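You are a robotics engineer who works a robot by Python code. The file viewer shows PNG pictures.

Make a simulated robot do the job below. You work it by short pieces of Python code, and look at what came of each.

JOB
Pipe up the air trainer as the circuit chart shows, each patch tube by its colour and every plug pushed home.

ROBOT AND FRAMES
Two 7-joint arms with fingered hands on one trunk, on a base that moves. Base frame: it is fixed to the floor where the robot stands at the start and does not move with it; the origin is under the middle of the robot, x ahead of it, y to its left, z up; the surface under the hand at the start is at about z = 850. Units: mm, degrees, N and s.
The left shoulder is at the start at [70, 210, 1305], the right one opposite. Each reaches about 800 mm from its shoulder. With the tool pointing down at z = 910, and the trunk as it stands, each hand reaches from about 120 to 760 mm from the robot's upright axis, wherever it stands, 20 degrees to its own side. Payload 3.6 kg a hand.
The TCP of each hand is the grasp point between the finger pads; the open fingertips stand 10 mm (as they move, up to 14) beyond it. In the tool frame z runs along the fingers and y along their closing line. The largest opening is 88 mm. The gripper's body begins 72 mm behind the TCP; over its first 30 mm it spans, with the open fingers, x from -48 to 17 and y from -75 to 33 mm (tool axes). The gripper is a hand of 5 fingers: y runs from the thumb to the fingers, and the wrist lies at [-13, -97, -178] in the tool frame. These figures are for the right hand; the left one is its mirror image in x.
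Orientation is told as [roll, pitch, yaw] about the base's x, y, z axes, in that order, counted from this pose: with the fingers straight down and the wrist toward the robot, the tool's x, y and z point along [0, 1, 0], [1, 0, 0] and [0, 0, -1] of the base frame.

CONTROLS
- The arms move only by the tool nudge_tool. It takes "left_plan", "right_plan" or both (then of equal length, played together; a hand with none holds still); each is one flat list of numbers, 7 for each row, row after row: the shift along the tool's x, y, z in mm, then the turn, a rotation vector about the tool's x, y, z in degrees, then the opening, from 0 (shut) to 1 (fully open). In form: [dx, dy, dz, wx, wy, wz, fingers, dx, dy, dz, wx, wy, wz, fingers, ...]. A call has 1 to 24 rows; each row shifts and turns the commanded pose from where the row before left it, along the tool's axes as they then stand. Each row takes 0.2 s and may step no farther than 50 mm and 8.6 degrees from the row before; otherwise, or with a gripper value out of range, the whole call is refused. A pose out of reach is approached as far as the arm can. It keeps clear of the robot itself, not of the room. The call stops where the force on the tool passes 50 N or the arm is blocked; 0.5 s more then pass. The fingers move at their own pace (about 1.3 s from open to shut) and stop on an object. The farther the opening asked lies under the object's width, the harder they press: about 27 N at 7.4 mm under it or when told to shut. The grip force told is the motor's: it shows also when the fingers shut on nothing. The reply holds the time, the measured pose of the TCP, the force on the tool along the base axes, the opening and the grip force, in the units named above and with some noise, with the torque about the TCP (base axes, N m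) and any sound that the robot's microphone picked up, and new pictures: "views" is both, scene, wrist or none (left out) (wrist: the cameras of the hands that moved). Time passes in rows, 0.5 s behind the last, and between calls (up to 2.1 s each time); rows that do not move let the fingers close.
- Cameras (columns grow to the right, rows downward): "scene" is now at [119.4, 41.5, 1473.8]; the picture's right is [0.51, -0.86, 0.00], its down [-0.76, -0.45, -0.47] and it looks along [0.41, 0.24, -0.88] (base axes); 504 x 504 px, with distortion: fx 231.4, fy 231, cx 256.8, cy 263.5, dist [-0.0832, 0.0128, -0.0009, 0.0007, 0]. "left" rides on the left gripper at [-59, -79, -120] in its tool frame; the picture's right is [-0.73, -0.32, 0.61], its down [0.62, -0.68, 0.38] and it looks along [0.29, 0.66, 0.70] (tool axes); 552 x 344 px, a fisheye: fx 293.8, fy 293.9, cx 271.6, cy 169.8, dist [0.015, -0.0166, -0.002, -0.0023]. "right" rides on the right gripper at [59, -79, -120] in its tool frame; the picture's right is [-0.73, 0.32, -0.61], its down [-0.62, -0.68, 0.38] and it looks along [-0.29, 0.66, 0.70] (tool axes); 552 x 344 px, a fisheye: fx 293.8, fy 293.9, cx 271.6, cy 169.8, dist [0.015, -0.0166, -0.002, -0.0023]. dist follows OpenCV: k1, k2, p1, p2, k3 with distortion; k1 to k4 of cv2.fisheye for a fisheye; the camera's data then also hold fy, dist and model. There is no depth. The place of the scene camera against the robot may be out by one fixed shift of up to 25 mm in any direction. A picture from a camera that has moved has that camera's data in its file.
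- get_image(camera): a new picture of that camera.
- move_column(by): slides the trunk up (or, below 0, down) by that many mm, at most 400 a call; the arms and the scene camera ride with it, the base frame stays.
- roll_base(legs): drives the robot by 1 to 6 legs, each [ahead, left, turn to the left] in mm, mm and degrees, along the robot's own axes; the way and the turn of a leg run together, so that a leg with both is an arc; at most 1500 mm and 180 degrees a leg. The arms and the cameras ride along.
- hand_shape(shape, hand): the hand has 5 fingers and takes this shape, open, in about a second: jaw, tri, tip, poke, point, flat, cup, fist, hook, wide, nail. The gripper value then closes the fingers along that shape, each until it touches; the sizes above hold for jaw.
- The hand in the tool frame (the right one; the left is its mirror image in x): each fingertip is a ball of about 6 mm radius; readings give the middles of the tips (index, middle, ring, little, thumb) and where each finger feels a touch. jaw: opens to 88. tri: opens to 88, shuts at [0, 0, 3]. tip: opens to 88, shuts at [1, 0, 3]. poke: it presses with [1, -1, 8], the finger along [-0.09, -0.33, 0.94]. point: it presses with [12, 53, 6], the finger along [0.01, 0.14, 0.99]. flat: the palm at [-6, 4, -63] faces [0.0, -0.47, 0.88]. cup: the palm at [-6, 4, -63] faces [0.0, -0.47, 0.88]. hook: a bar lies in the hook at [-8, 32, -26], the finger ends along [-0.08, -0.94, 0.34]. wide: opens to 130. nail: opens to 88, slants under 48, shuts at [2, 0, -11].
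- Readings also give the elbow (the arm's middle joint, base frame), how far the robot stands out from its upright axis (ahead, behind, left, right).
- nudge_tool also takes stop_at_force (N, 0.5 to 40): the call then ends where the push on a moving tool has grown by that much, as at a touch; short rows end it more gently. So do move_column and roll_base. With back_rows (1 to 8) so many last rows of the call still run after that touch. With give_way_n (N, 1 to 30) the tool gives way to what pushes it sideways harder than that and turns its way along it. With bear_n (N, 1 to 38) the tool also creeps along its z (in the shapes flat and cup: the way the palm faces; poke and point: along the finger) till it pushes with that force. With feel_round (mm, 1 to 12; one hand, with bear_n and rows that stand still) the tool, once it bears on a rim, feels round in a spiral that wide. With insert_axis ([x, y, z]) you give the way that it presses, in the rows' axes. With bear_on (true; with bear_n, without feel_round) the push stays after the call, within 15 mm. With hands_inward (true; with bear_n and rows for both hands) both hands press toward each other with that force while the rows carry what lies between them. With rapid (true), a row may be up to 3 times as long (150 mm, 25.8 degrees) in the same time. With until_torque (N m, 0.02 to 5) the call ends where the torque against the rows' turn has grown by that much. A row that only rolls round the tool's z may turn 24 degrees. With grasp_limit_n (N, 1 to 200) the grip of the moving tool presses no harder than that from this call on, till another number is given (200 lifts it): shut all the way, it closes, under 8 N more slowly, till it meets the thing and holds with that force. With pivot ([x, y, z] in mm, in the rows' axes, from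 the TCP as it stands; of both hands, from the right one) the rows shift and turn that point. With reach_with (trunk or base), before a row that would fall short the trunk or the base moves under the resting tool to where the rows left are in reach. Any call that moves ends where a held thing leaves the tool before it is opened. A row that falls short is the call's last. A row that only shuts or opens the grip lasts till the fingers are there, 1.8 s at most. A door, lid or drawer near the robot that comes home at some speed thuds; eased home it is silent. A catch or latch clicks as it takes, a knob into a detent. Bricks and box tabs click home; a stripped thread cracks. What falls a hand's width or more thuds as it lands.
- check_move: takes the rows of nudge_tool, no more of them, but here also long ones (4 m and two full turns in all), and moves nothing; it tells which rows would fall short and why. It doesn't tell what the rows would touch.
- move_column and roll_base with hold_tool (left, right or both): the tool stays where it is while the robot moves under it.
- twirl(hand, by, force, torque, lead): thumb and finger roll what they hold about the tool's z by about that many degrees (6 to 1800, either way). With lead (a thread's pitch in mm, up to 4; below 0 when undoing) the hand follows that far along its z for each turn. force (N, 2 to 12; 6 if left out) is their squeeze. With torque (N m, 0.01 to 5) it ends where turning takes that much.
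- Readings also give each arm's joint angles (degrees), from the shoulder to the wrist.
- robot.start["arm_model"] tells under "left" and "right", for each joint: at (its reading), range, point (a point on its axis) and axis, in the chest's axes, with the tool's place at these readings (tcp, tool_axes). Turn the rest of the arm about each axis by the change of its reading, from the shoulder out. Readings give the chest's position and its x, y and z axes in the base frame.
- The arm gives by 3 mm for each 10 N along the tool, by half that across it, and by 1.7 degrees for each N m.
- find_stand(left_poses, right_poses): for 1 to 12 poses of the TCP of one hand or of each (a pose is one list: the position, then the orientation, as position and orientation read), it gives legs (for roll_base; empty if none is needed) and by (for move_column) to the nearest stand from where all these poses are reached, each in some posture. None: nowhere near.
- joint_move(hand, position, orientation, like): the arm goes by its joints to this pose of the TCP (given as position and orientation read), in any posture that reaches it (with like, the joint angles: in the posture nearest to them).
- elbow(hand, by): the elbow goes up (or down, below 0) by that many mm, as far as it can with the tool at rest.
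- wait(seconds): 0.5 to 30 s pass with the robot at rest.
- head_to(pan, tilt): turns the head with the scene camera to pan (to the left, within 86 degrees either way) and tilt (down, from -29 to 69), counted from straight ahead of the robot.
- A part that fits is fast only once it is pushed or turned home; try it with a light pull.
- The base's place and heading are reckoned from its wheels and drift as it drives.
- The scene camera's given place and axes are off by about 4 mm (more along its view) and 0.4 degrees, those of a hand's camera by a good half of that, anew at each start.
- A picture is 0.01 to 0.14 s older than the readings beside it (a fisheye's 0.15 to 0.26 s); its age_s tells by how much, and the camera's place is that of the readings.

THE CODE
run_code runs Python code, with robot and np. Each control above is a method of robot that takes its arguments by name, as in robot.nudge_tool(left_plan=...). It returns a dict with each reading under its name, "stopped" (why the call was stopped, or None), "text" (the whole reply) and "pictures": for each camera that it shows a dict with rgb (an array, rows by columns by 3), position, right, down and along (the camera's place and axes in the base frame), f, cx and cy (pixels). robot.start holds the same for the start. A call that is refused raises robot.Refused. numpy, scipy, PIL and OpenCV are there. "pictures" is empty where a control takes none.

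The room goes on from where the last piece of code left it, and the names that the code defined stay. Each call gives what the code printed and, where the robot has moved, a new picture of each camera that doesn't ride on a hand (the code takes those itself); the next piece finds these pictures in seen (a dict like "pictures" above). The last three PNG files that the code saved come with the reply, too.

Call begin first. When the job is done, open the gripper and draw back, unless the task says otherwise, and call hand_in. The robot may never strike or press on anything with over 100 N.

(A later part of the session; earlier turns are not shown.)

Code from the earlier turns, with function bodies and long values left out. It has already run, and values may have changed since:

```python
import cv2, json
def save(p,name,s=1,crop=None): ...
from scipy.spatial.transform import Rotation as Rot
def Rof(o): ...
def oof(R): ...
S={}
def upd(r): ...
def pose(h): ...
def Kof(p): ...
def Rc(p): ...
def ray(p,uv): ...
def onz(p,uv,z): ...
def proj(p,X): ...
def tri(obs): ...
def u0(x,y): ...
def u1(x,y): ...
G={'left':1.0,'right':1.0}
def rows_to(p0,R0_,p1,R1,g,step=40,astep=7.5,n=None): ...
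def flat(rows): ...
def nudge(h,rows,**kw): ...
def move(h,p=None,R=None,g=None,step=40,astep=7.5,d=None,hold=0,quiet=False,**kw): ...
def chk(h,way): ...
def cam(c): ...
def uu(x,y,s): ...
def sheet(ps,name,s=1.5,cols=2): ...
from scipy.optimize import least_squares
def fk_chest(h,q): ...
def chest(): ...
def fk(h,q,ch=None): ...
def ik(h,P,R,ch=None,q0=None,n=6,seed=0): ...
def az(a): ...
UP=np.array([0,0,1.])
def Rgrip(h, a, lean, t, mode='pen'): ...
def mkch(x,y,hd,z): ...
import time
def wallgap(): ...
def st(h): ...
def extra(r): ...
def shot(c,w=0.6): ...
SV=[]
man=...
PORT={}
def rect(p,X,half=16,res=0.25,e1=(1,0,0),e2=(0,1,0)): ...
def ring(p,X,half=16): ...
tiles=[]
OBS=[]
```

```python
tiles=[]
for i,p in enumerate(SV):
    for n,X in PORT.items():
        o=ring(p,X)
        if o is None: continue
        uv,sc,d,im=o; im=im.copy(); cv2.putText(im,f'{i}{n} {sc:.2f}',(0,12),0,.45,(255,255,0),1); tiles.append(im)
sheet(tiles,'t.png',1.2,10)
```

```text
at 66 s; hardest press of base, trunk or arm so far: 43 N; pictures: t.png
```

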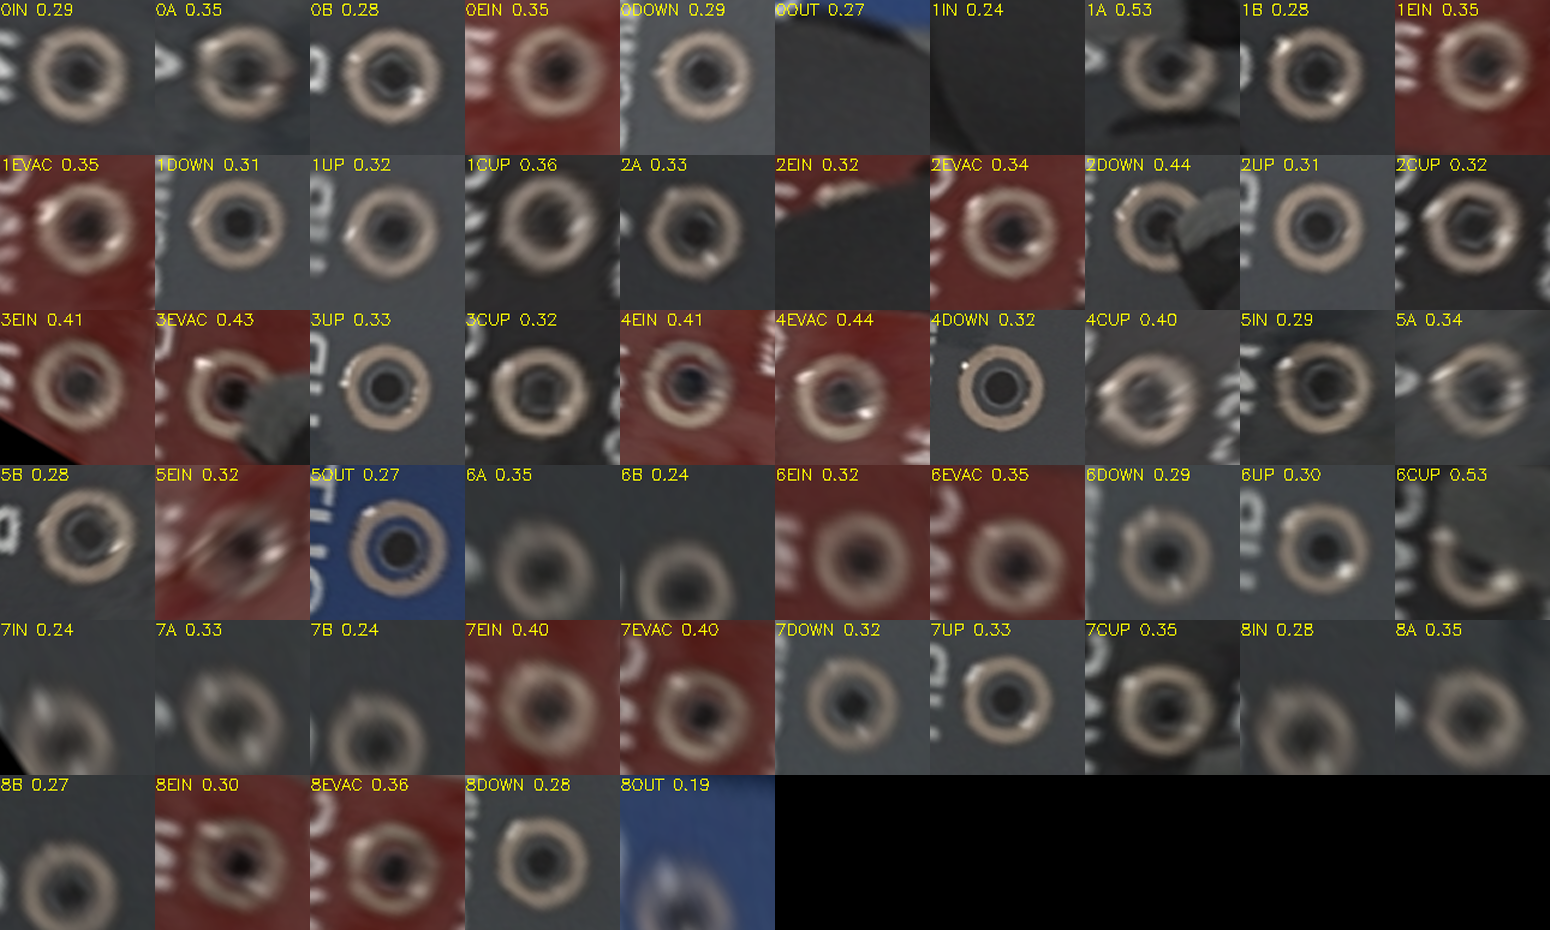

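```python
def ring(p,X,half=22):
    u=proj(p,X)
    if not(8<u[0]<544 and 8<u[1]<336): return None
    im,g=rect(p,X,half); f=im.astype(np.float32); v=np.minimum(f[...,0],f[...,1]*1.3)
    gg=np.arange(-11,11.01,.25); a,b=np.meshgrid(gg,gg); rr=np.hypot(a,b)
    T=cv2.GaussianBlur(((rr>6.0)&(rr<9.1)).astype(np.float32),(0,0),3)
    m=cv2.matchTemplate(np.minimum(v,np.percentile(v,94)),T,cv2.TM_CCOEFF_NORMED); _,sc,_,loc=cv2.minMaxLoc(m)
    d=np.array([g[loc[0]]+11,g[loc[1]]+11,0]); return proj(p,np.array(X)+d),sc,d,im
def detect(views,thr=0.72,fix=lambda p:p):
    O=[]
    for i,p in enumerate(views):
        for n,X in PORT.items():
            o=ring(fix(p),X)
            if o is not None and o[1]>thr: O.append((i,n,o[0],o[1]))
    return O
OBS=detect(SV); print([(i,n,round(s,2)) for i,n,u,s in OBS])
CAL={'left':np.zeros(6),'right':np.zeros(6)}
def fixp(p,c=None,e=None):
    if p.get('cam') not in CAL: return p
    c=CAL[p['cam']] if c is None else c
    q=dict(p); R=Rc(p); R=np.array(Rot.from_matrix(R).as_matrix()); o=np.array(p['position'])+R@c[:3]; R=R@Rot.from_rotvec(np.radians(c[3:6])).as_matrix()
    if e is not None:
        t=p['tool'][p['cam']][0]; E=Rot.from_rotvec(np.radians(e[3:])).as_matrix(); o=t+E@(o-t)+e[:3]; R=E@R
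    q.update(position=o,right=R[:,0],down=R[:,1],along=R[:,2],cam='fixed_'+p['cam']); return q
def ba(views,O,sp=0.6,sa=0.15):
    names=list(PORT); nv=len(views)
    def unp(x): return x[:27].reshape(9,3),{'left':x[27:33],'right':x[33:39]},x[39:].reshape(nv,6)
    def res(x):
        X,c,e=unp(x); ps=[fixp(p,c[p['cam']],e[i]) for i,p in enumerate(views)]
        r=[(proj(ps[i],X[names.index(n)])-uv)/0.4 for i,n,uv,s in O]
        w=np.array([2.5]*3+[.3]*3)
        return np.r_[np.ravel(r),c['left']/w,c['right']/w,(e/np.array([sp]*3+[sa]*3)).ravel()]
    o=least_squares(res,np.r_[np.ravel([PORT[n] for n in names]),CAL['left'],CAL['right'],np.zeros(6*nv)],loss='soft_l1',f_scale=2)
    X,c,e=unp(o.x); print('rms px',np.sqrt(np.mean(o.fun[:2*len(O)]**2))*.4); print(c); print(e)
    return dict(zip(names,X)),c
P2,c2=ba(SV,OBS)
for n in P2: print(n,P2[n])
```

```text
[(0, 'IN', 0.94), (0, 'A', 0.89), (0, 'B', 0.92), (0, 'EIN', 0.91), (0, 'DOWN', 0.94), (1, 'B', 0.94), (1, 'EIN', 0.92), (1, 'EVAC', 0.9), (1, 'DOWN', 0.94), (1, 'UP', 0.94), (1, 'CUP', 0.94), (2, 'A', 0.94), (2, 'EVAC', 0.9), (2, 'DOWN', 0.8), (2, 'UP', 0.96), (2, 'CUP', 0.92), (3, 'EIN', 0.91), (3, 'EVAC', 0.8), (3, 'UP', 0.95), (3, 'CUP', 0.94), (4, 'EIN', 0.88), (4, 'EVAC', 0.89), (4, 'DOWN', 0.94), (4, 'CUP', 0.92), (5, 'IN', 0.84), (5, 'A', 0.88), (5, 'B', 0.89), (5, 'OUT', 0.8), (6, 'A', 0.89), (6, 'B', 0.9), (6, 'EIN', 0.9), (6, 'EVAC', 0.89), (6, 'DOWN', 0.89), (6, 'UP', 0.92), (7, 'A', 0.85), (7, 'B', 0.89), (7, 'EIN', 0.84), (7, 'EVAC', 0.86), (7, 'DOWN', 0.91), (7, 'UP', 0.95), (7, 'CUP', 0.92), (8, 'IN', 0.85), (8, 'A', 0.89), (8, 'B', 0.9), (8, 'EIN', 0.8), (8, 'EVAC', 0.84), (8, 'DOWN', 0.94)]
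rms px 0.12301683084591229
{'left': array([-2.51,  0.94, -0.6 , -0.  , -0.1 ,  0.16]), 'right': array([ 1.48,  0.85,  0.29, -0.11,  0.01,  0.12])}
[[-0.08 -0.18  0.15 -0.01 -0.02 -0.03]
 [-0.58  0.81  0.    0.03  0.03  0.04]
 [ 0.7   0.09 -0.26  0.03  0.   -0.03]
 [-0.2  -0.62 -0.21 -0.04  0.03 -0.02]
 [ 0.22  0.35  0.53  0.02 -0.07 -0.  ]
 [-0.22 -0.41 -0.3  -0.01  0.03 -0.02]
 [ 0.01  0.16  0.04  0.04  0.03 -0.  ]
 [-0.    0.04  0.14 -0.01  0.01  0.  ]
 [ 0.19 -0.18 -0.07 -0.   -0.04 -0.03]]
IN [534.15 314.66 901.3 ]
A [568.63 253.14 901.74]
B [513.42 246.68 901.64]
EIN [589.83 174.56 901.57]
EVAC [597.67 107.32 901.4 ]
DOWN [511.7  156.33 901.63]
UP [526.85  27.94 901.31]
CUP [607.98  22.2  901.15]
OUT [478.62 382.34 918.24]
at 66 s; hardest press of base, trunk or arm so far: 43 N; pictures: none, as the robot has not moved
```

```python
CAL.update(c2); PORT.update(P2)
uv=[o[2] for o in OBS if o[:2]==(5,'OUT')][0]; PORT['OUT']=onz(fixp(SV[5]),uv,901.5); print(PORT['OUT'])
move('right',[430,-200,1030],[0,0,30])
V=[]
move('left',[400,150,960],[10,0,0]); V.append(shot('left'))
move('left',[395,90,920],[-30,0,7]); V.append(shot('left'))
sheet(V,'q.png',2.5,1)
```

```text
[499.94 391.91 901.5 ]
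  >> right hand out of reach, approached as far as the arm can: row 7 (row 7: joint 4 at its end (1 is at the shoulder); short by 21.0 mm and 3.0 degrees)
right pos [452.7, -106.3, 1016.2] ori [-6.8, -2.2, 44.2] F [-0.1, 1.3, 0.1] w 31.0 gf 0.1 q [ 100   67 -113  144 -138   63 -116] el [ 375 -460 1251] 
left pos [399.4, 146.2, 960.1] ori [10.0, -0.2, -0.2] F [-0.4, -0.3, 0.2] w 28.8 gf 0.1 q [ 78  40 -98 129  34 -81  72] el [ 173  389 1175] ('wall', (108, 402))
left pos [397.0, 90.8, 921.2] ori [-29.8, 0.0, 7.0] F [0.6, -0.9, 0.6] w 28.8 gf 0.0 q [ 60  49 -92 125  28 -45  91] el [ 112  411 1126] ('wall', (79, 351))
at 73 s; hardest press of base, trunk or arm so far: 43 N; pictures: scene, q.png
```

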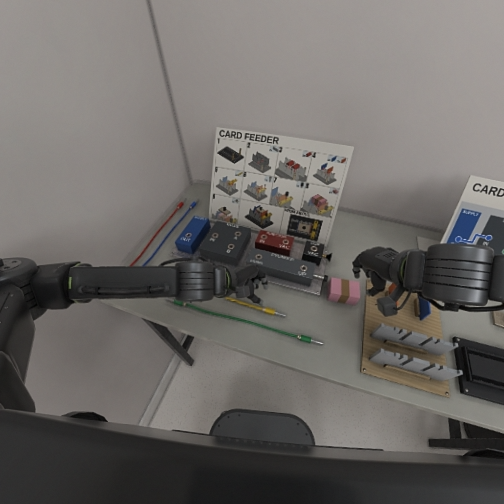

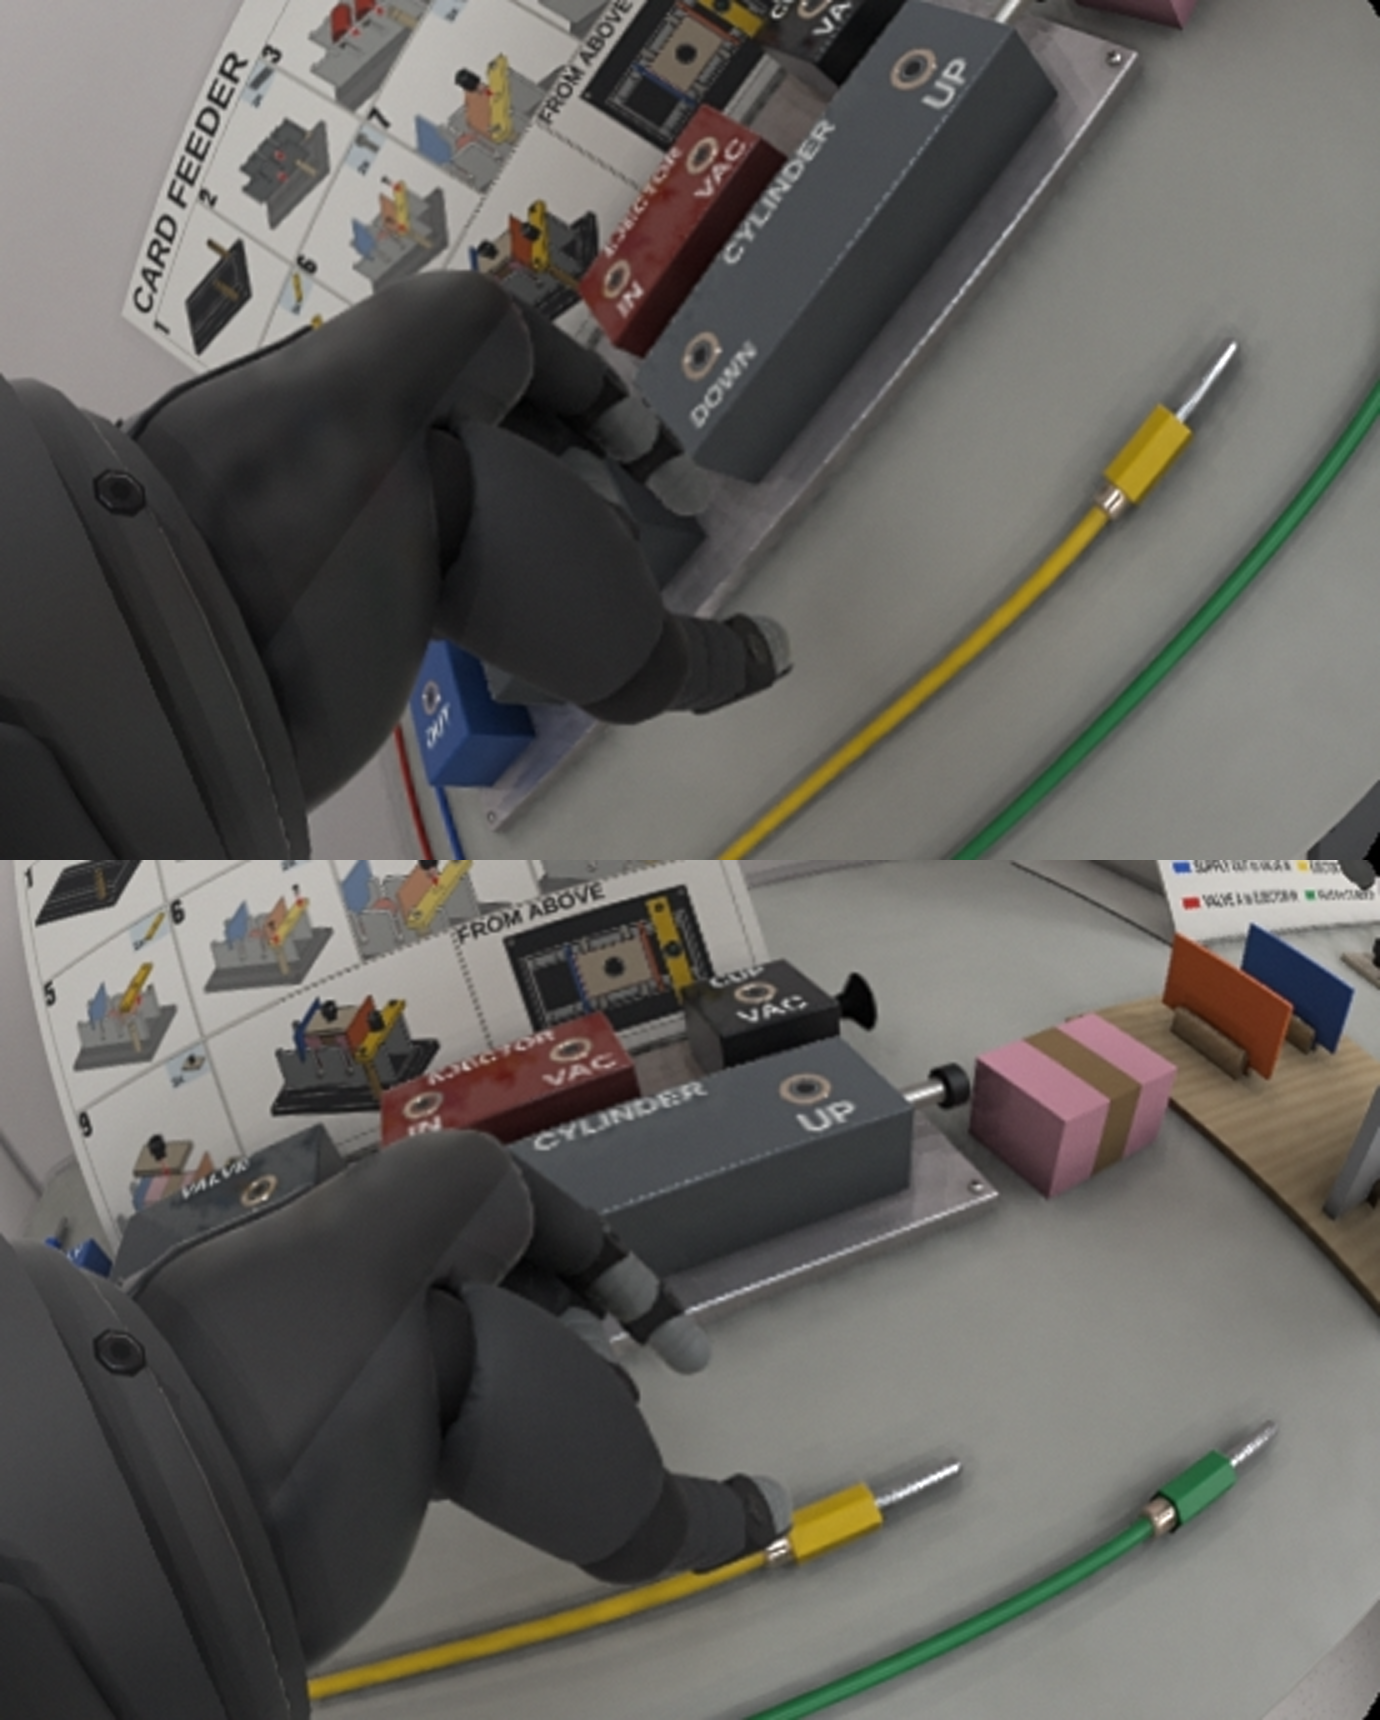

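```python
def zoom(p,c,hw=50,s=7,marks=None):
    c=np.round(c).astype(int); x0,y0=c[0]-hw,c[1]-hw
    M=np.array([[1/s,0,x0],[0,1/s,y0]],np.float32)
    im=cv2.warpAffine(p['rgb'],M,(2*hw*s,2*hw*s),flags=cv2.INTER_CUBIC|cv2.WARP_INVERSE_MAP)
    for x in range((x0//10+1)*10,x0+2*hw,10):
        cv2.line(im,((x-x0)*s,0),((x-x0)*s,8),(255,255,255),1); cv2.putText(im,str(x),((x-x0)*s-12,22),0,.4,(255,255,255),1)
    for y in range((y0//10+1)*10,y0+2*hw,10):
        cv2.line(im,(0,(y-y0)*s),(8,(y-y0)*s),(255,255,255),1); cv2.putText(im,str(y),(10,(y-y0)*s+4),0,.4,(255,255,255),1)
    if marks is not None:
        for poly,col in marks:
            pts=((np.array(poly).reshape(-1,2)-[x0,y0])*s)
            if len(pts)==1: cv2.drawMarker(im,tuple(int(v) for v in pts[0]),col,cv2.MARKER_CROSS,14,1)
            else: cv2.polylines(im,[np.round(pts*16).astype(np.int32)],False,col,1,cv2.LINE_AA,4)
    return im,(x0,y0,s)
V=[fixp(p) for p in V]
X,e=tri([(V[0],uu(1147,452,2.5)),(V[1],uu(833,1522-860,2.5))]); print('body',X,e)
T,e=tri([(V[0],uu(1235,340,2.5)),(V[1],uu(962,1465-860,2.5))]); print('tip',T,e)
F_,e=tri([(V[0],uu(1110,500,2.5)),(V[1],uu(778,1551-860,2.5))]); print('ferrule',F_,e)
a=(T-F_); a[2]=0; a/=np.linalg.norm(a); print(np.degrees(np.arctan2(a[1],a[0])))
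ims=[rect(p,X+a*8,half=35,res=0.1,e1=a,e2=np.cross(a,UP))[0] for p in V]
for im in ims:
    for k in range(0,701,50): cv2.line(im,(k,0),(k,10),(255,255,255)); cv2.line(im,(0,k),(10,k),(255,255,255))
sheet(ims,'z.png',1)
```

```text
body [389.19  67.27 859.08] [0.5, 0.5]
tip [395.64  24.15 853.01] [0.3, 0.3]
ferrule [385.63  84.32 860.12] [0.9, 0.9]
-80.55602171566981
at 73 s; hardest press of base, trunk or arm so far: 43 N; pictures: z.png
```

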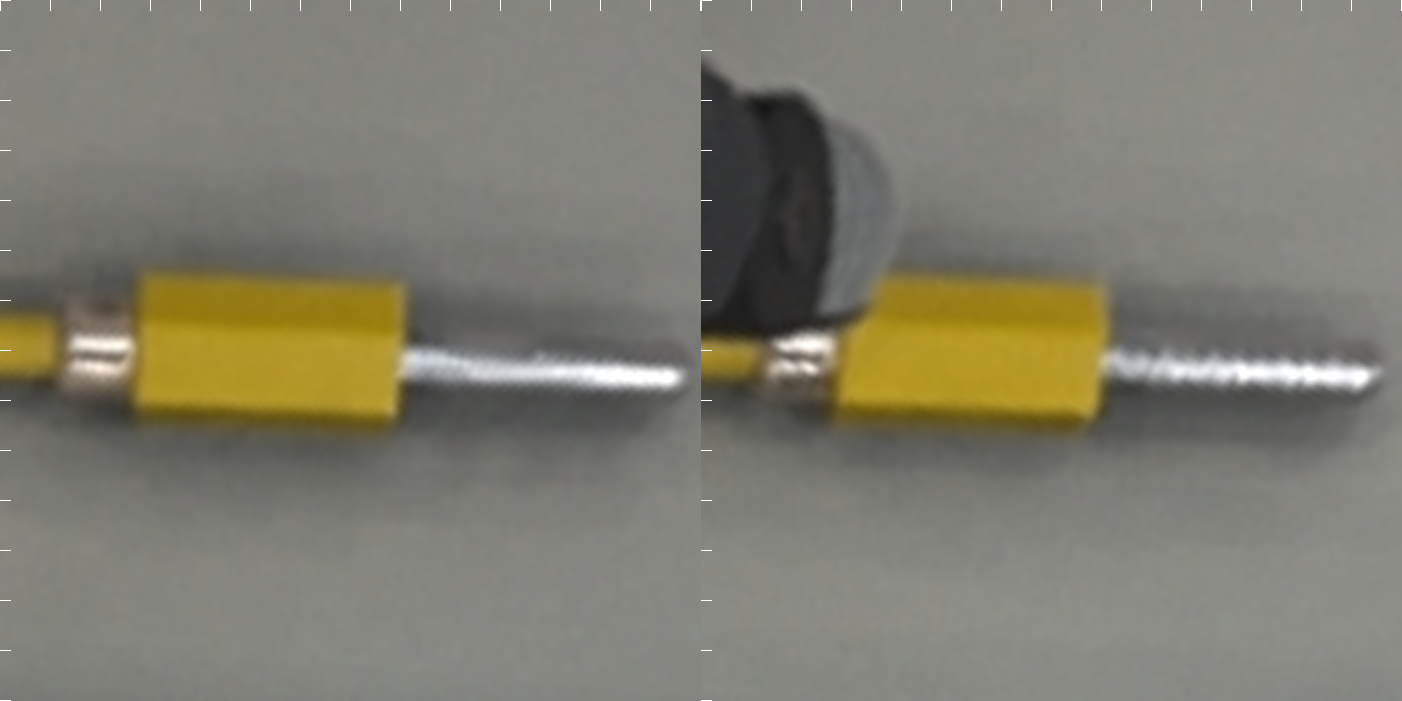

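```python
PL=dict(L=25.,r=7.5,stem=28.)
def colmap(rgb,col):
    f=rgb.astype(np.float32); R,Gc,B=f[...,0],f[...,1],f[...,2]
    return {'y':(R+Gc)/2-B-8,'g':Gc-(R*0.75+B*0.25)-4,'r':R-(Gc+B)/2-6,'b':B-(R+Gc)/2-2}[col]
def frame(a,ref=None):
    a=np.array(a,float)/np.linalg.norm(a); ref=np.array(ref if ref is not None else (UP if abs(a[2])<.8 else [1,0,0]),float)
    e1=np.cross(a,ref); e1/=np.linalg.norm(e1); return np.array([e1,np.cross(a,e1),a]).T
def hexpts(c,M,L=None,r=None):
    L=L or PL['L']; r=r or PL['r']; t=np.arange(6)*np.pi/3
    return np.vstack([np.c_[r*np.cos(t),r*np.sin(t),np.full(6,s*L/2)] for s in(-1,1)])@M.T+c
def sdhull(pts,P):
    h=pts[cv2.convexHull(pts.astype(np.float32),returnPoints=False).ravel()]; e=np.roll(h,-1,0)-h; ln=np.linalg.norm(e,axis=1); k=ln>1e-6; h=h[k]; e=e[k]/ln[k,None]
    n=np.c_[e[:,1],-e[:,0]]
    if (n[0]@(h.mean(0)-h[0]))>0: n=-n
    return (P@n.T-(h*n).sum(1)).max(1)
def segd(P,a,b):
    d=b-a; t=np.clip((P-a)@d/max(d@d,1e-9),0,1); return np.linalg.norm(P-a-t[:,None]*d,axis=1)
def fingercaps(p):
    out=[]
    for h in('left','right'):
        if 'tips' not in p: continue
        t,R=p['tool'][h]; tp=np.array(p['tips'][h])
        for k in range(5):
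            if tp[k][2]<-25: continue
            A=t+R@tp[k]; B=t+R@(tp[k]+np.array([0,-14 if k==4 else 14,-32])); out.append((A,B,9.0))
    return out
def fitplug(views,col,c,a,tips=None,dims=False,rolls=(0,20,40),prior=None,verbose=True):
    best=None
    for ro in rolls:
        M0=frame(a)@Rot.from_euler('z',ro,degrees=True).as_matrix(); x=np.r_[c,0,0,0,PL['L'],PL['r']].astype(float)
        get=lambda x:(x[:3],M0@Rot.from_rotvec(np.radians(x[3:6])).as_matrix())
        for sig in(3,1.4,0.6):
            cc,M=get(x); D=[]
            for p in views:
                hp=proj(p,hexpts(cc,M)); sc=p['f']/np.linalg.norm(cc-p['position']); mg=4+3*sig
                x0,y0=np.maximum(hp.min(0)-mg,0).astype(int); x1,y1=np.minimum(hp.max(0)+mg,np.array(p['rgb'].shape[1::-1])-1).astype(int)
                P=np.stack(np.meshgrid(np.arange(x0,x1+1),np.arange(y0,y1+1)),-1).reshape(-1,2)
                cm=colmap(p['rgb'],col)[P[:,1],P[:,0]]; sd=sdhull(hp,P.astype(float))
                lev=max(np.percentile(cm[sd<3],85),12); m=np.clip(cm/(lev*0.8),0,1); w=(sd<mg).astype(float)
                w[(segd(P,proj(p,cc-M[:,2]*19),proj(p,cc-M[:,2]*45))<5*sc)&(sd>-1)]=0
                w[(segd(P,proj(p,cc-M[:,2]*13),proj(p,cc-M[:,2]*19))<5.5*sc)&(m<.8)&((cc-p['position'])@M[:,2]>0)]=0
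                w[(segd(P,proj(p,cc+M[:,2]*13),proj(p,cc+M[:,2]*38))<4.5*sc)&(m<.8)&((cc-p['position'])@M[:,2]<0)]=0
                for A,B,rr in fingercaps(p):
                    if np.linalg.norm(A-p['position'])<np.linalg.norm(cc-p['position'])+3:
                        w[(segd(P,proj(p,A),proj(p,B))<rr*p['f']/np.linalg.norm(A-p['position']))&(m<.8)]=0
                k=w>0; D.append((p,P[k].astype(float),m[k]))
            def res(x):
                cc,M=get(x); r=[]
                for p,P,m in D: r.append(1/(1+np.exp(np.clip(sdhull(proj(p,hexpts(cc,M,x[6],x[7])),P)/sig,-30,30)))-m)
                if tips:
                    for i,uv in tips: r.append((proj(views[i],cc+M[:,2]*(PL['L']/2+PL['stem']))-uv)*1.5)
                if prior: r.append(prior(cc,M[:,2]))
                r.append((x[6:]-[PL['L'],PL['r']])*(0.05 if dims and sig<1 else 30)); return np.concatenate(r)
            o=least_squares(res,x,loss='soft_l1',f_scale=.4,max_nfev=25,x_scale=[1,1,1,3,3,10,1,1]); x=o.x
        if best is None or o.cost/len(o.fun)<best[0]: best=(o.cost/len(o.fun),*get(x),x[6:])
    if verbose: print('fit cost %.4f'%best[0],'c',best[1],'a',best[2][:,2].round(3),'az %.1f el %.1f'%(np.degrees(np.arctan2(best[2][1,2],best[2][0,2])),np.degrees(np.arcsin(best[2][2,2]))),'dims',best[3])
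    return best[1],best[2]
def plugmarks(p,c,M):
    hp=proj(p,hexpts(c,M)); h=hp[cv2.convexHull(hp.astype(np.float32),returnPoints=False).ravel()]; a=M[:,2]
    s=np.cross(a,c-p['position']); s/=np.linalg.norm(s); b=c+a*PL['L']/2; t=b+a*PL['stem']
    return [(np.vstack([h,h[:1]]),(255,0,255)),(proj(p,[b+4*s,t-5*a+4*s,t+2.5*s,t-2.5*s,t-5*a-4*s,b-4*s]),(0,255,255))]
def showplug(views,c,M,name='z.png',more=None,hw=60,s=6,cols=2):
    ims=[]
    for p in views:
        im,o=zoom(p,proj(p,c+M[:,2]*13),hw,s,plugmarks(p,c,M)+(more(p) if more else [])); ims.append(im); print('crop origin',o)
    sheet(ims,name,1,min(cols,len(ims)))
def shot(c,w=0.6):
    if w: upd(robot.wait(seconds=w))
    p=cam(c); p['tool']={h:pose(h) for h in('left','right')}; p['tips']={h:np.array(S[h+'_fingertips']) for h in('left','right')}; p['cam']=c; return fixp(p)
for p in V: p['tips']={h:np.array(S[h+'_fingertips']) for h in('left','right')}
t0=time.time(); c,M=fitplug(V,'y',X,T-F_,dims=True); print(time.time()-t0); showplug(V,c,M)
```

```text
fit cost 0.0007 c [389.79  67.65 856.51] a [ 0.15 -0.98 -0.09] az -81.4 el -4.9 dims [25.61  6.94]
1.575160264968872
crop origin (np.int64(410), np.int64(108), 6)
crop origin (np.int64(288), np.int64(198), 6)
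at 73 s; hardest press of base, trunk or arm so far: 43 N; pictures: z.png
```

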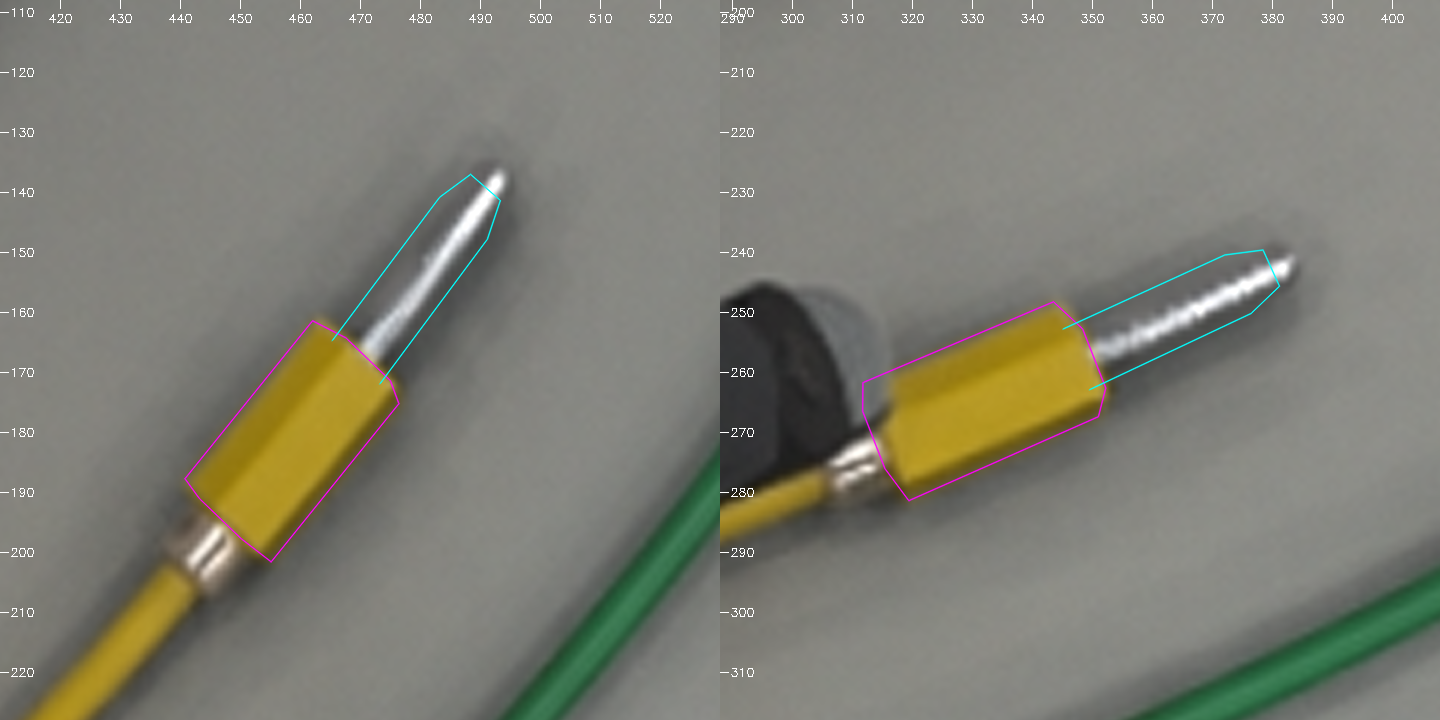

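```python
PL.update(L=26.,r=6.93,stem=30.)
def corr(h,P,R,tol=0.5,n=2,**kw):
    for i in range(n):
        upd(robot.wait(seconds=0.5)); p,Ra=pose(h)
        if np.linalg.norm(p-P)<tol and Rot.from_matrix(Ra.T@R).magnitude()<0.008: break
        move(h,P,R,quiet=True,**kw)
u=az(-82); Rp=Rgrip('left',u,UP,35); gp=c-u*1.0; TP=gp-2.5*Rp[:,2]; print(oof(Rp),TP)
move('left',TP+[0,0,20],Rp,g=0.33); corr('left',TP+[0,0,20],Rp)
r=move('left',TP+[0,0,1],Rp,step=4,stop_at_force=3)
p=shot('left'); st('left'); print(S['left_fingertips'])
pt,Rt=pose('left'); print('tips world',(np.array(S['left_fingertips'])@Rt.T+pt))
showplug([p],c,M,hw=80,s=6)
```

```text
[-35.   0.   8.] [389.45  70.06 858.55]
left pos [387.5, 71.5, 879.6] ori [-35.5, 0.1, 8.4] F [-0.2, -0.2, 0.3] w 29.0 gf 0.1 q [ 50  47 -90 121  17 -39  96] el [  98  394 1088] ('wall', (94, 358))
  >> left_touch: [-, -, -, -, [4.0, -23.6, 10.5]]
left pos [390.6, 69.5, 860.8] ori [-35.1, -0.3, 8.0] F [0.2, -1.6, 1.4] w 28.6 gf 0.1 q [ 48  46 -90 117  16 -37  96] el [ 101  388 1079] ('wall', (101, 359))
left pos [390.8, 69.6, 860.7] ori [-35.1, -0.3, 8.0] F [0.1, -0.2, 1.0] w 30.9 gf 0.0 q [ 48  46 -90 117  16 -37  96] el [ 101  388 1079] ('wall', (101, 359))
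[[-0.3, 21.1, 2.4], [6.9, -2.5, -39.2], [20.9, -6.2, -46.0], [30.0, -7.1, -52.3], [0.3, -21.0, 1.8]]
tips world [[411.93  70.93 859.02]
 [384.26  97.14 888.79]
 [378.47 111.84 886.28]
 [376.04 122.68 886.2 ]
 [370.12  65.9  858.94]]
crop origin (np.int64(233), np.int64(142), 6)
at 79 s; hardest press of base, trunk or arm so far: 43 N; pictures: scene, z.png
```

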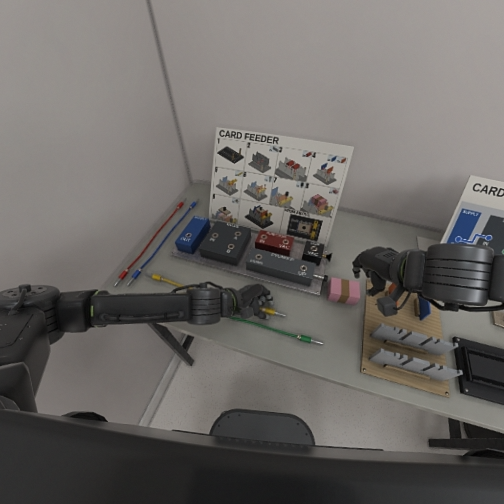

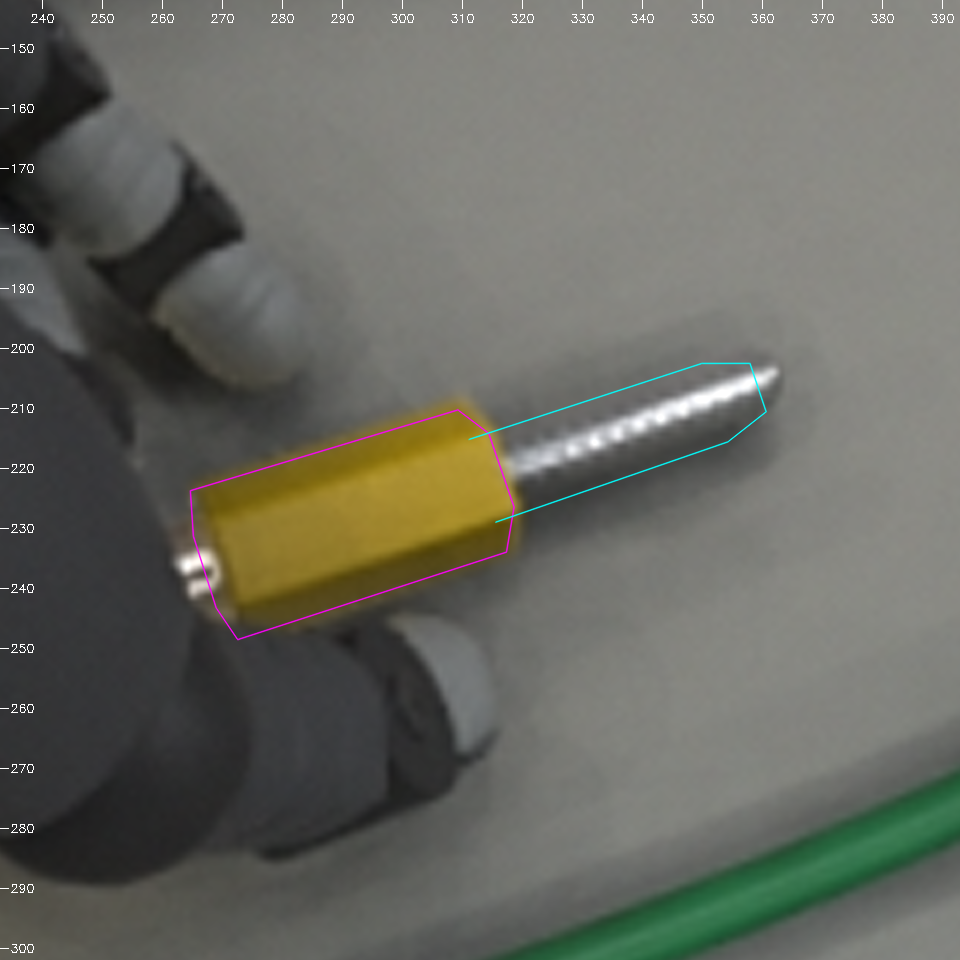

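```python
G['left']=0.0
r=nudge('left',[[0]*6+[0]]*2,grasp_limit_n=25); st('left'); print(S['left_fingertips'])
p1=shot('left')
r=move('left',d=[0,0,25],step=6); print(S['left_fingertips'])
p2=shot('left')
sheet([zoom(p,(300,220),80,5)[0] for p in (p1,p2)],'z.png',1)
```

```text
>> left_mean force: [-0.03, 0.31, 1.06] | left_touch: [[-0.7, 4.5, 4.5], -, -, -, [0.1, -7.1, 4.6]] | right_mean force: [-0.03, 0.04, 0.16]
left pos [390.8, 70.1, 862.2] ori [-35.2, -0.3, 8.0] F [0.3, -0.7, 2.8] w 6.9 gf 24.5 q [ 48  46 -90 117  16 -37  96] el [ 100  388 1080] ('wall', (100, 360))
[[-1.4, 7.0, 3.4], [7.0, -3.2, -43.4], [21.3, -5.8, -49.9], [30.0, -6.2, -54.0], [0.8, -10.1, 2.0]]
  >> left_touch: [[0.3, 4.3, 5.0], -, -, -, [-0.2, -4.8, 2.5]]
left pos [390.9, 69.6, 885.3] ori [-35.2, 0.3, 7.9] F [-0.5, -0.2, -0.8] w 5.9 gf 25.0 q [ 52  47 -91 121  19 -39  96] el [ 103  395 1094] ('wall', (94, 359))
[[-0.5, 6.1, 2.0], [7.8, -2.5, -48.6], [20.7, -4.6, -55.5], [31.4, -5.0, -58.9], [-0.8, -7.8, 1.4]]
at 83 s; hardest press of base, trunk or arm so far: 43 N; pictures: scene, z.png
```

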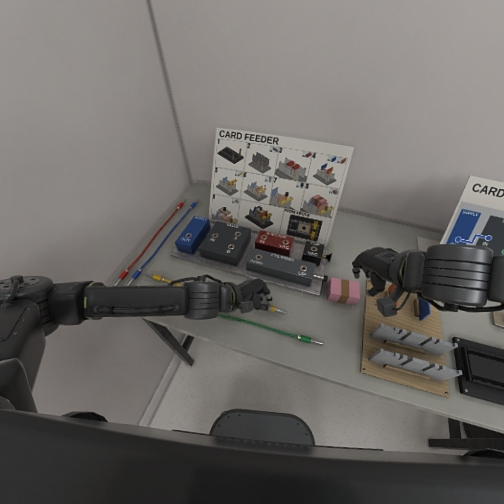

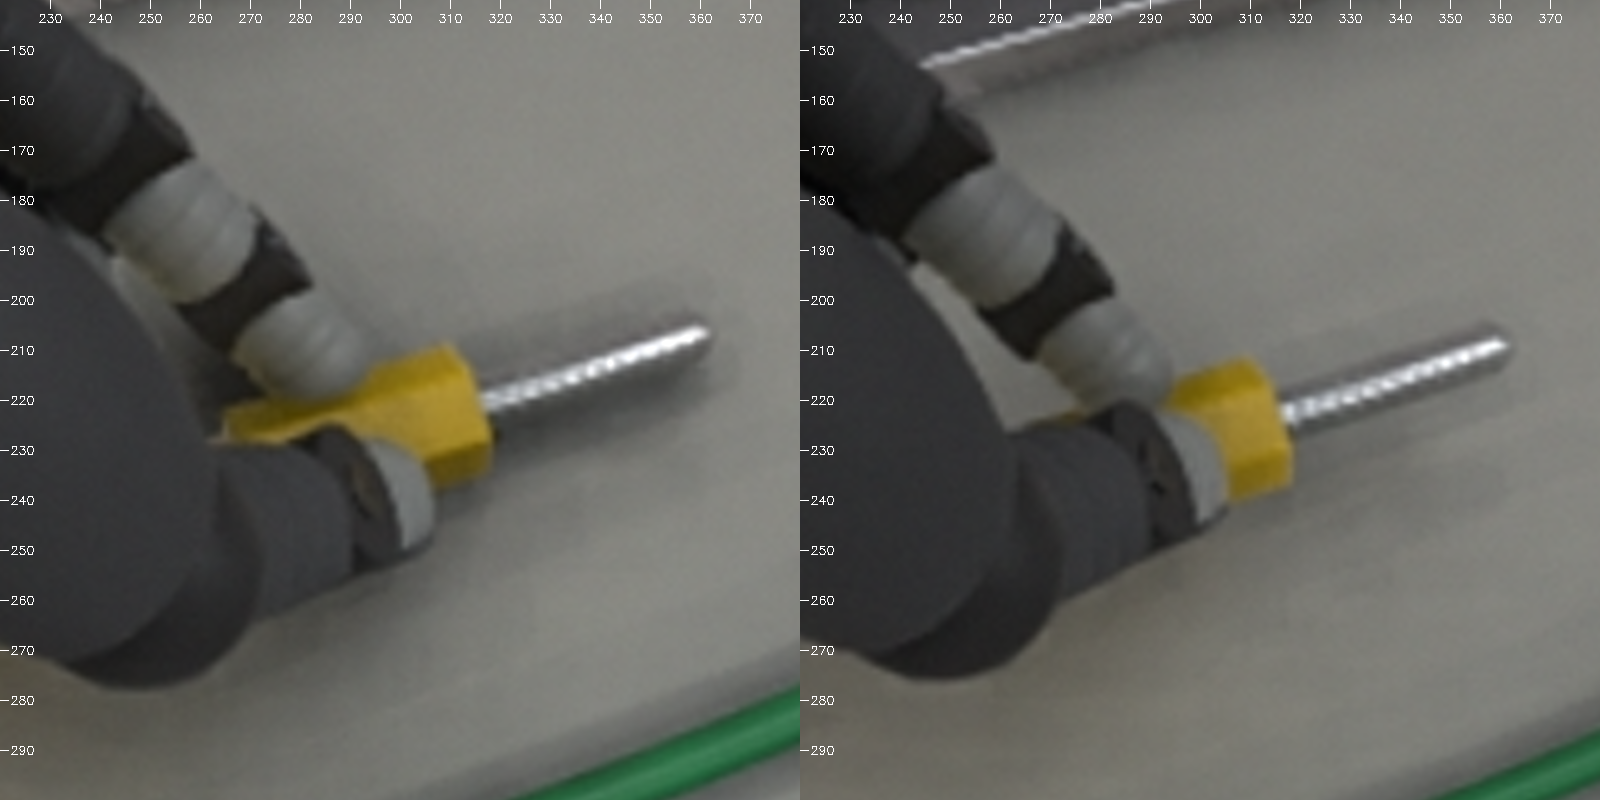

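```python
upd(robot.wait(seconds=1)); st('left'); print(S['left_fingertips'],S.get('left_touch'))
r=move('left',d=[0,0,-23],step=5,stop_at_force=2); 
p1=shot('left')
G['left']=0.33; nudge('left',[[0]*6+[.33]]*2); move('left',d=[0,0,30],step=10)
p2=shot('left')
sheet([zoom(p,(300,220),80,5)[0] for p in (p1,p2)],'z.png',1)
```

```text
left pos [390.8, 69.4, 885.3] ori [-35.2, 0.3, 7.9] F [0.9, 0.9, -0.4] w 5.9 gf 25.4 q [ 52  47 -91 121  19 -39  96] el [ 103  395 1094] ('wall', (94, 359))
[[-0.5, 6.1, 2.0], [7.8, -2.5, -48.6], [20.7, -4.6, -55.5], [31.4, -5.0, -58.9], [-0.8, -7.8, 1.4]] [[0.7, 4.7, 5.4], None, None, None, [0.2, -5.0, 2.6]]
  >> left_touch: [[0.6, 4.0, 4.8], -, -, -, [0.4, -5.1, 3.4]] | stopped in row 5 (left hand): the force on the tool changed by as much as was asked; the commanded pose now lies on the row's line, as far along as the tool got
STOPPED stopped in row 5 (left hand): the force on the tool changed by as much as was asked; the commanded pose now lies on the row's line, as far along as the tool got
left pos [390.3, 70.2, 866.1] ori [-35.3, 0.2, 7.9] F [-0.2, -1.1, 1.5] w 5.8 gf 24.2 q [ 49  46 -90 118  16 -37  96] el [ 102  391 1084] ('wall', (97, 358))
  >> left_mean force: [0.24, -0.29, 0.95] | right_mean force: [0.01, 0.04, -0.04]
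left pos [390.9, 68.3, 894.9] ori [-35.2, 0.3, 7.9] F [0.3, -0.7, -0.4] w 26.2 gf 0.1 q [ 52  47 -90 122  20 -40  95] el [ 104  394 1098] ('wall', (95, 359))
at 90 s; hardest press of base, trunk or arm so far: 43 N; pictures: scene, z.png
```

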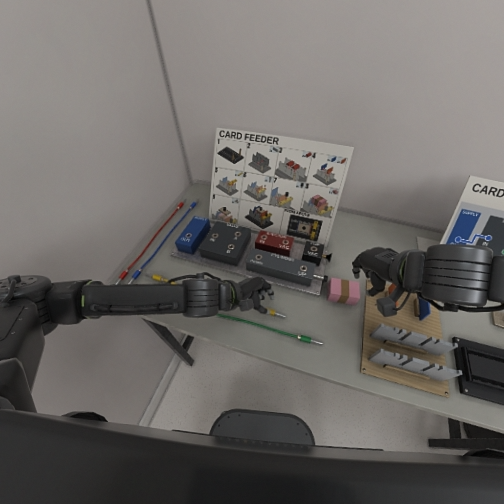

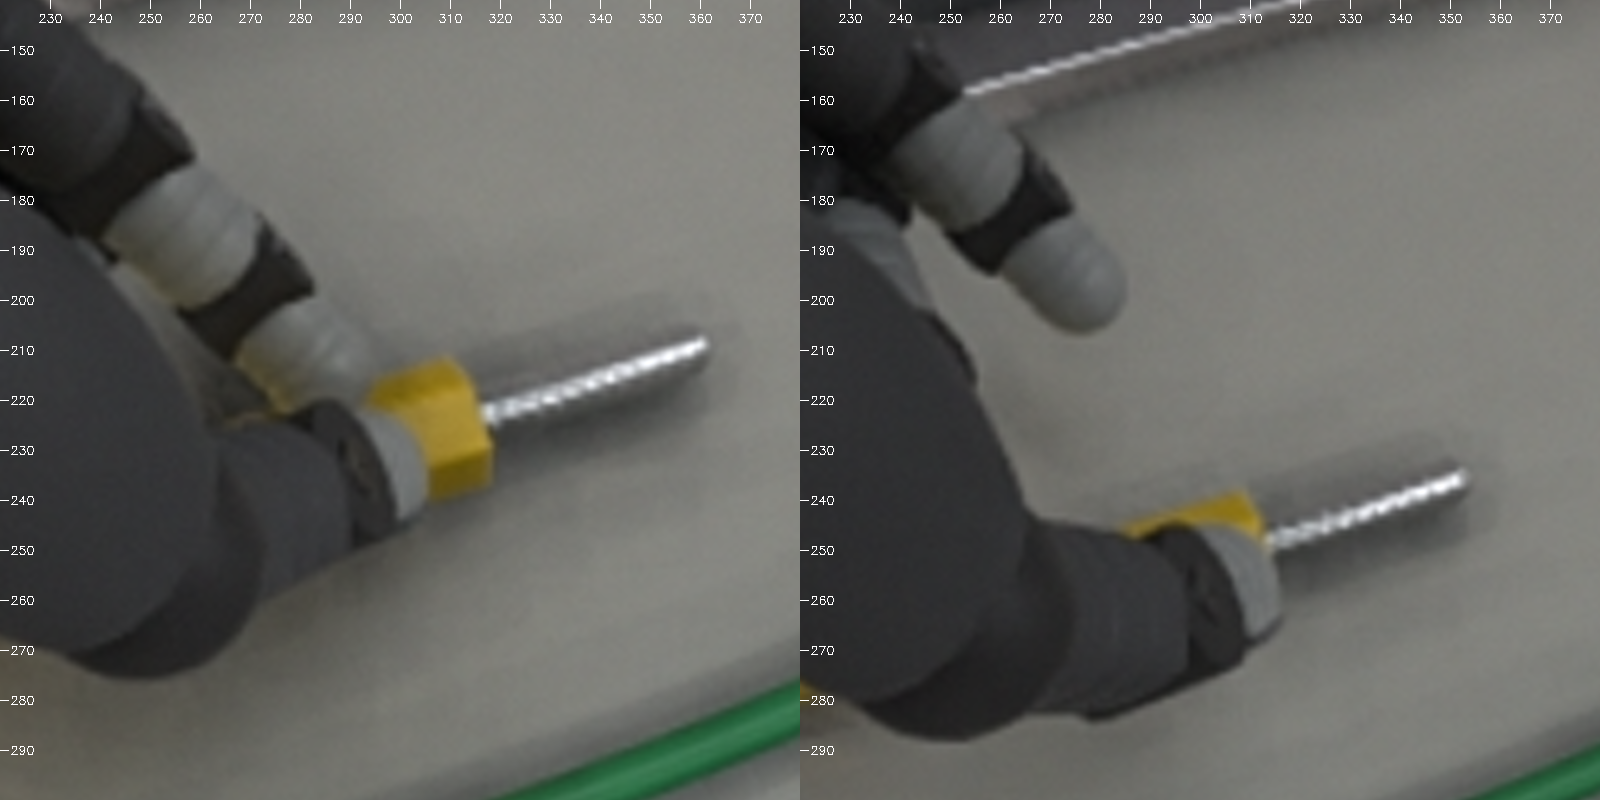

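```python
def tiltlean(h,u,t,b):
    R=Rgrip(h,u,UP,t); y=R[:,1]   # thumb side (-y) higher
    return Rgrip(h,u,UP*np.cos(np.radians(b))+y*np.sin(np.radians(b)),t)
Rp=tiltlean('left',u,35,10); print(oof(Rp),Rp[:,1])
move('left',[390,90,890],Rp); pa=shot('left')
c,M=fitplug([pa],'y',c,M[:,2],prior=lambda c_,a_:np.array([(c_[2]-856.5)*10,(a_[2]+.07)*100]))
u=M[:,2]*[1,1,0]; u/=np.linalg.norm(u); Rp=tiltlean('left',u,35,10)
gp=c-u*1.0+[0,0,1.5]; TP=gp-2.5*Rp[:,2]
move('left',TP+[0,0,14],Rp,g=0.28); corr('left',TP+[0,0,14],Rp)
r=move('left',TP+[0,0,-3],Rp,step=4,stop_at_force=2.5)
pt,Rt=pose('left'); print('tips world',(np.array(S['left_fingertips'])@Rt.T+pt)[[0,4]])
p0=shot('left')
G['left']=0.0
r=nudge('left',[[0]*6+[0]]*4,grasp_limit_n=25,bear_n=3,insert_axis=list(Rt.T@-UP)); st('left'); print(S['left_fingertips'])
p1=shot('left')
r=move('left',d=[0,0,25],step=6); print(S['left_fingertips'])
p2=shot('left')
sheet([zoom(p,(300,220),70,4)[0] for p in (p0,p1,p2)],'z.png',1,3)
```

```text
[-35.  10.   8.] [ 0.98  0.14 -0.17]
left pos [389.6, 90.5, 889.1] ori [-35.0, 9.7, 8.0] F [-0.3, 0.9, -0.5] w 26.2 gf 0.0 q [ 60  48 -94 118  40 -39  88] el [ 114  402 1120] ('wall', (88, 338))
fit cost 0.0006 c [389.48  66.39 856.5 ] a [ 0.11 -0.99 -0.07] az -83.6 el -4.0 dims [26.    6.93]
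left pos [388.9, 70.2, 873.1] ori [-34.9, 9.8, 6.4] F [1.1, -1.1, 0.4] w 22.9 gf 0.0 q [ 59  44 -95 116  36 -39  90] el [ 129  392 1110] ('wall', (100, 357))
  >> left_touch: [[4.2, 20.1, 9.7], -, -, -, -] | stopped in row 5 (left hand): the force on the tool changed by as much as was asked; the commanded pose now lies on the row's line, as far along as the tool got
STOPPED stopped in row 5 (left hand): the force on the tool changed by as much as was asked; the commanded pose now lies on the row's line, as far along as the tool got
left pos [389.8, 68.2, 862.4] ori [-34.9, 9.9, 6.5] F [-0.1, 0.1, 1.4] w 22.9 gf 0.0 q [ 58  44 -95 115  36 -38  89] el [ 127  390 1102] ('wall', (101, 359))
tips world [[408.05  67.89 855.6 ]
 [370.81  63.83 863.12]]
  >> left_mean force: [0.58, -0.62, 4.33] | left_touch: [[-0.3, 5.8, 3.6], -, -, -, [-0.8, -4.0, 2.8]] | right_mean force: [0.15, -0.12, -0.05]
left pos [389.2, 68.6, 863.2] ori [-34.9, 9.8, 6.5] F [0.8, -1.3, 3.7] w 5.1 gf 25.5 q [ 58  44 -95 115  36 -38  89] el [ 127  389 1103] ('wall', (103, 358))
[[-1.4, 8.0, 3.1], [7.3, -2.4, -47.8], [21.4, -4.9, -54.3], [30.8, -5.2, -57.5], [0.2, -6.8, 1.4]]
  >> left_touch: [[0.2, 7.0, 5.3], -, -, -, [1.0, -4.0, 3.4]]
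left pos [389.1, 68.4, 888.0] ori [-34.9, 9.9, 6.5] F [-0.7, -0.7, -0.2] w 5.2 gf 24.8 q [ 60  45 -94 118  39 -41  89] el [ 129  396 1115] ('wall', (96, 359))
[[-1.4, 8.0, 3.1], [7.3, -1.7, -49.7], [21.3, -3.3, -55.3], [31.0, -5.3, -58.9], [0.2, -6.8, 1.4]]
at 101 s; hardest press of base, trunk or arm so far: 43 N; pictures: scene, z.png
```

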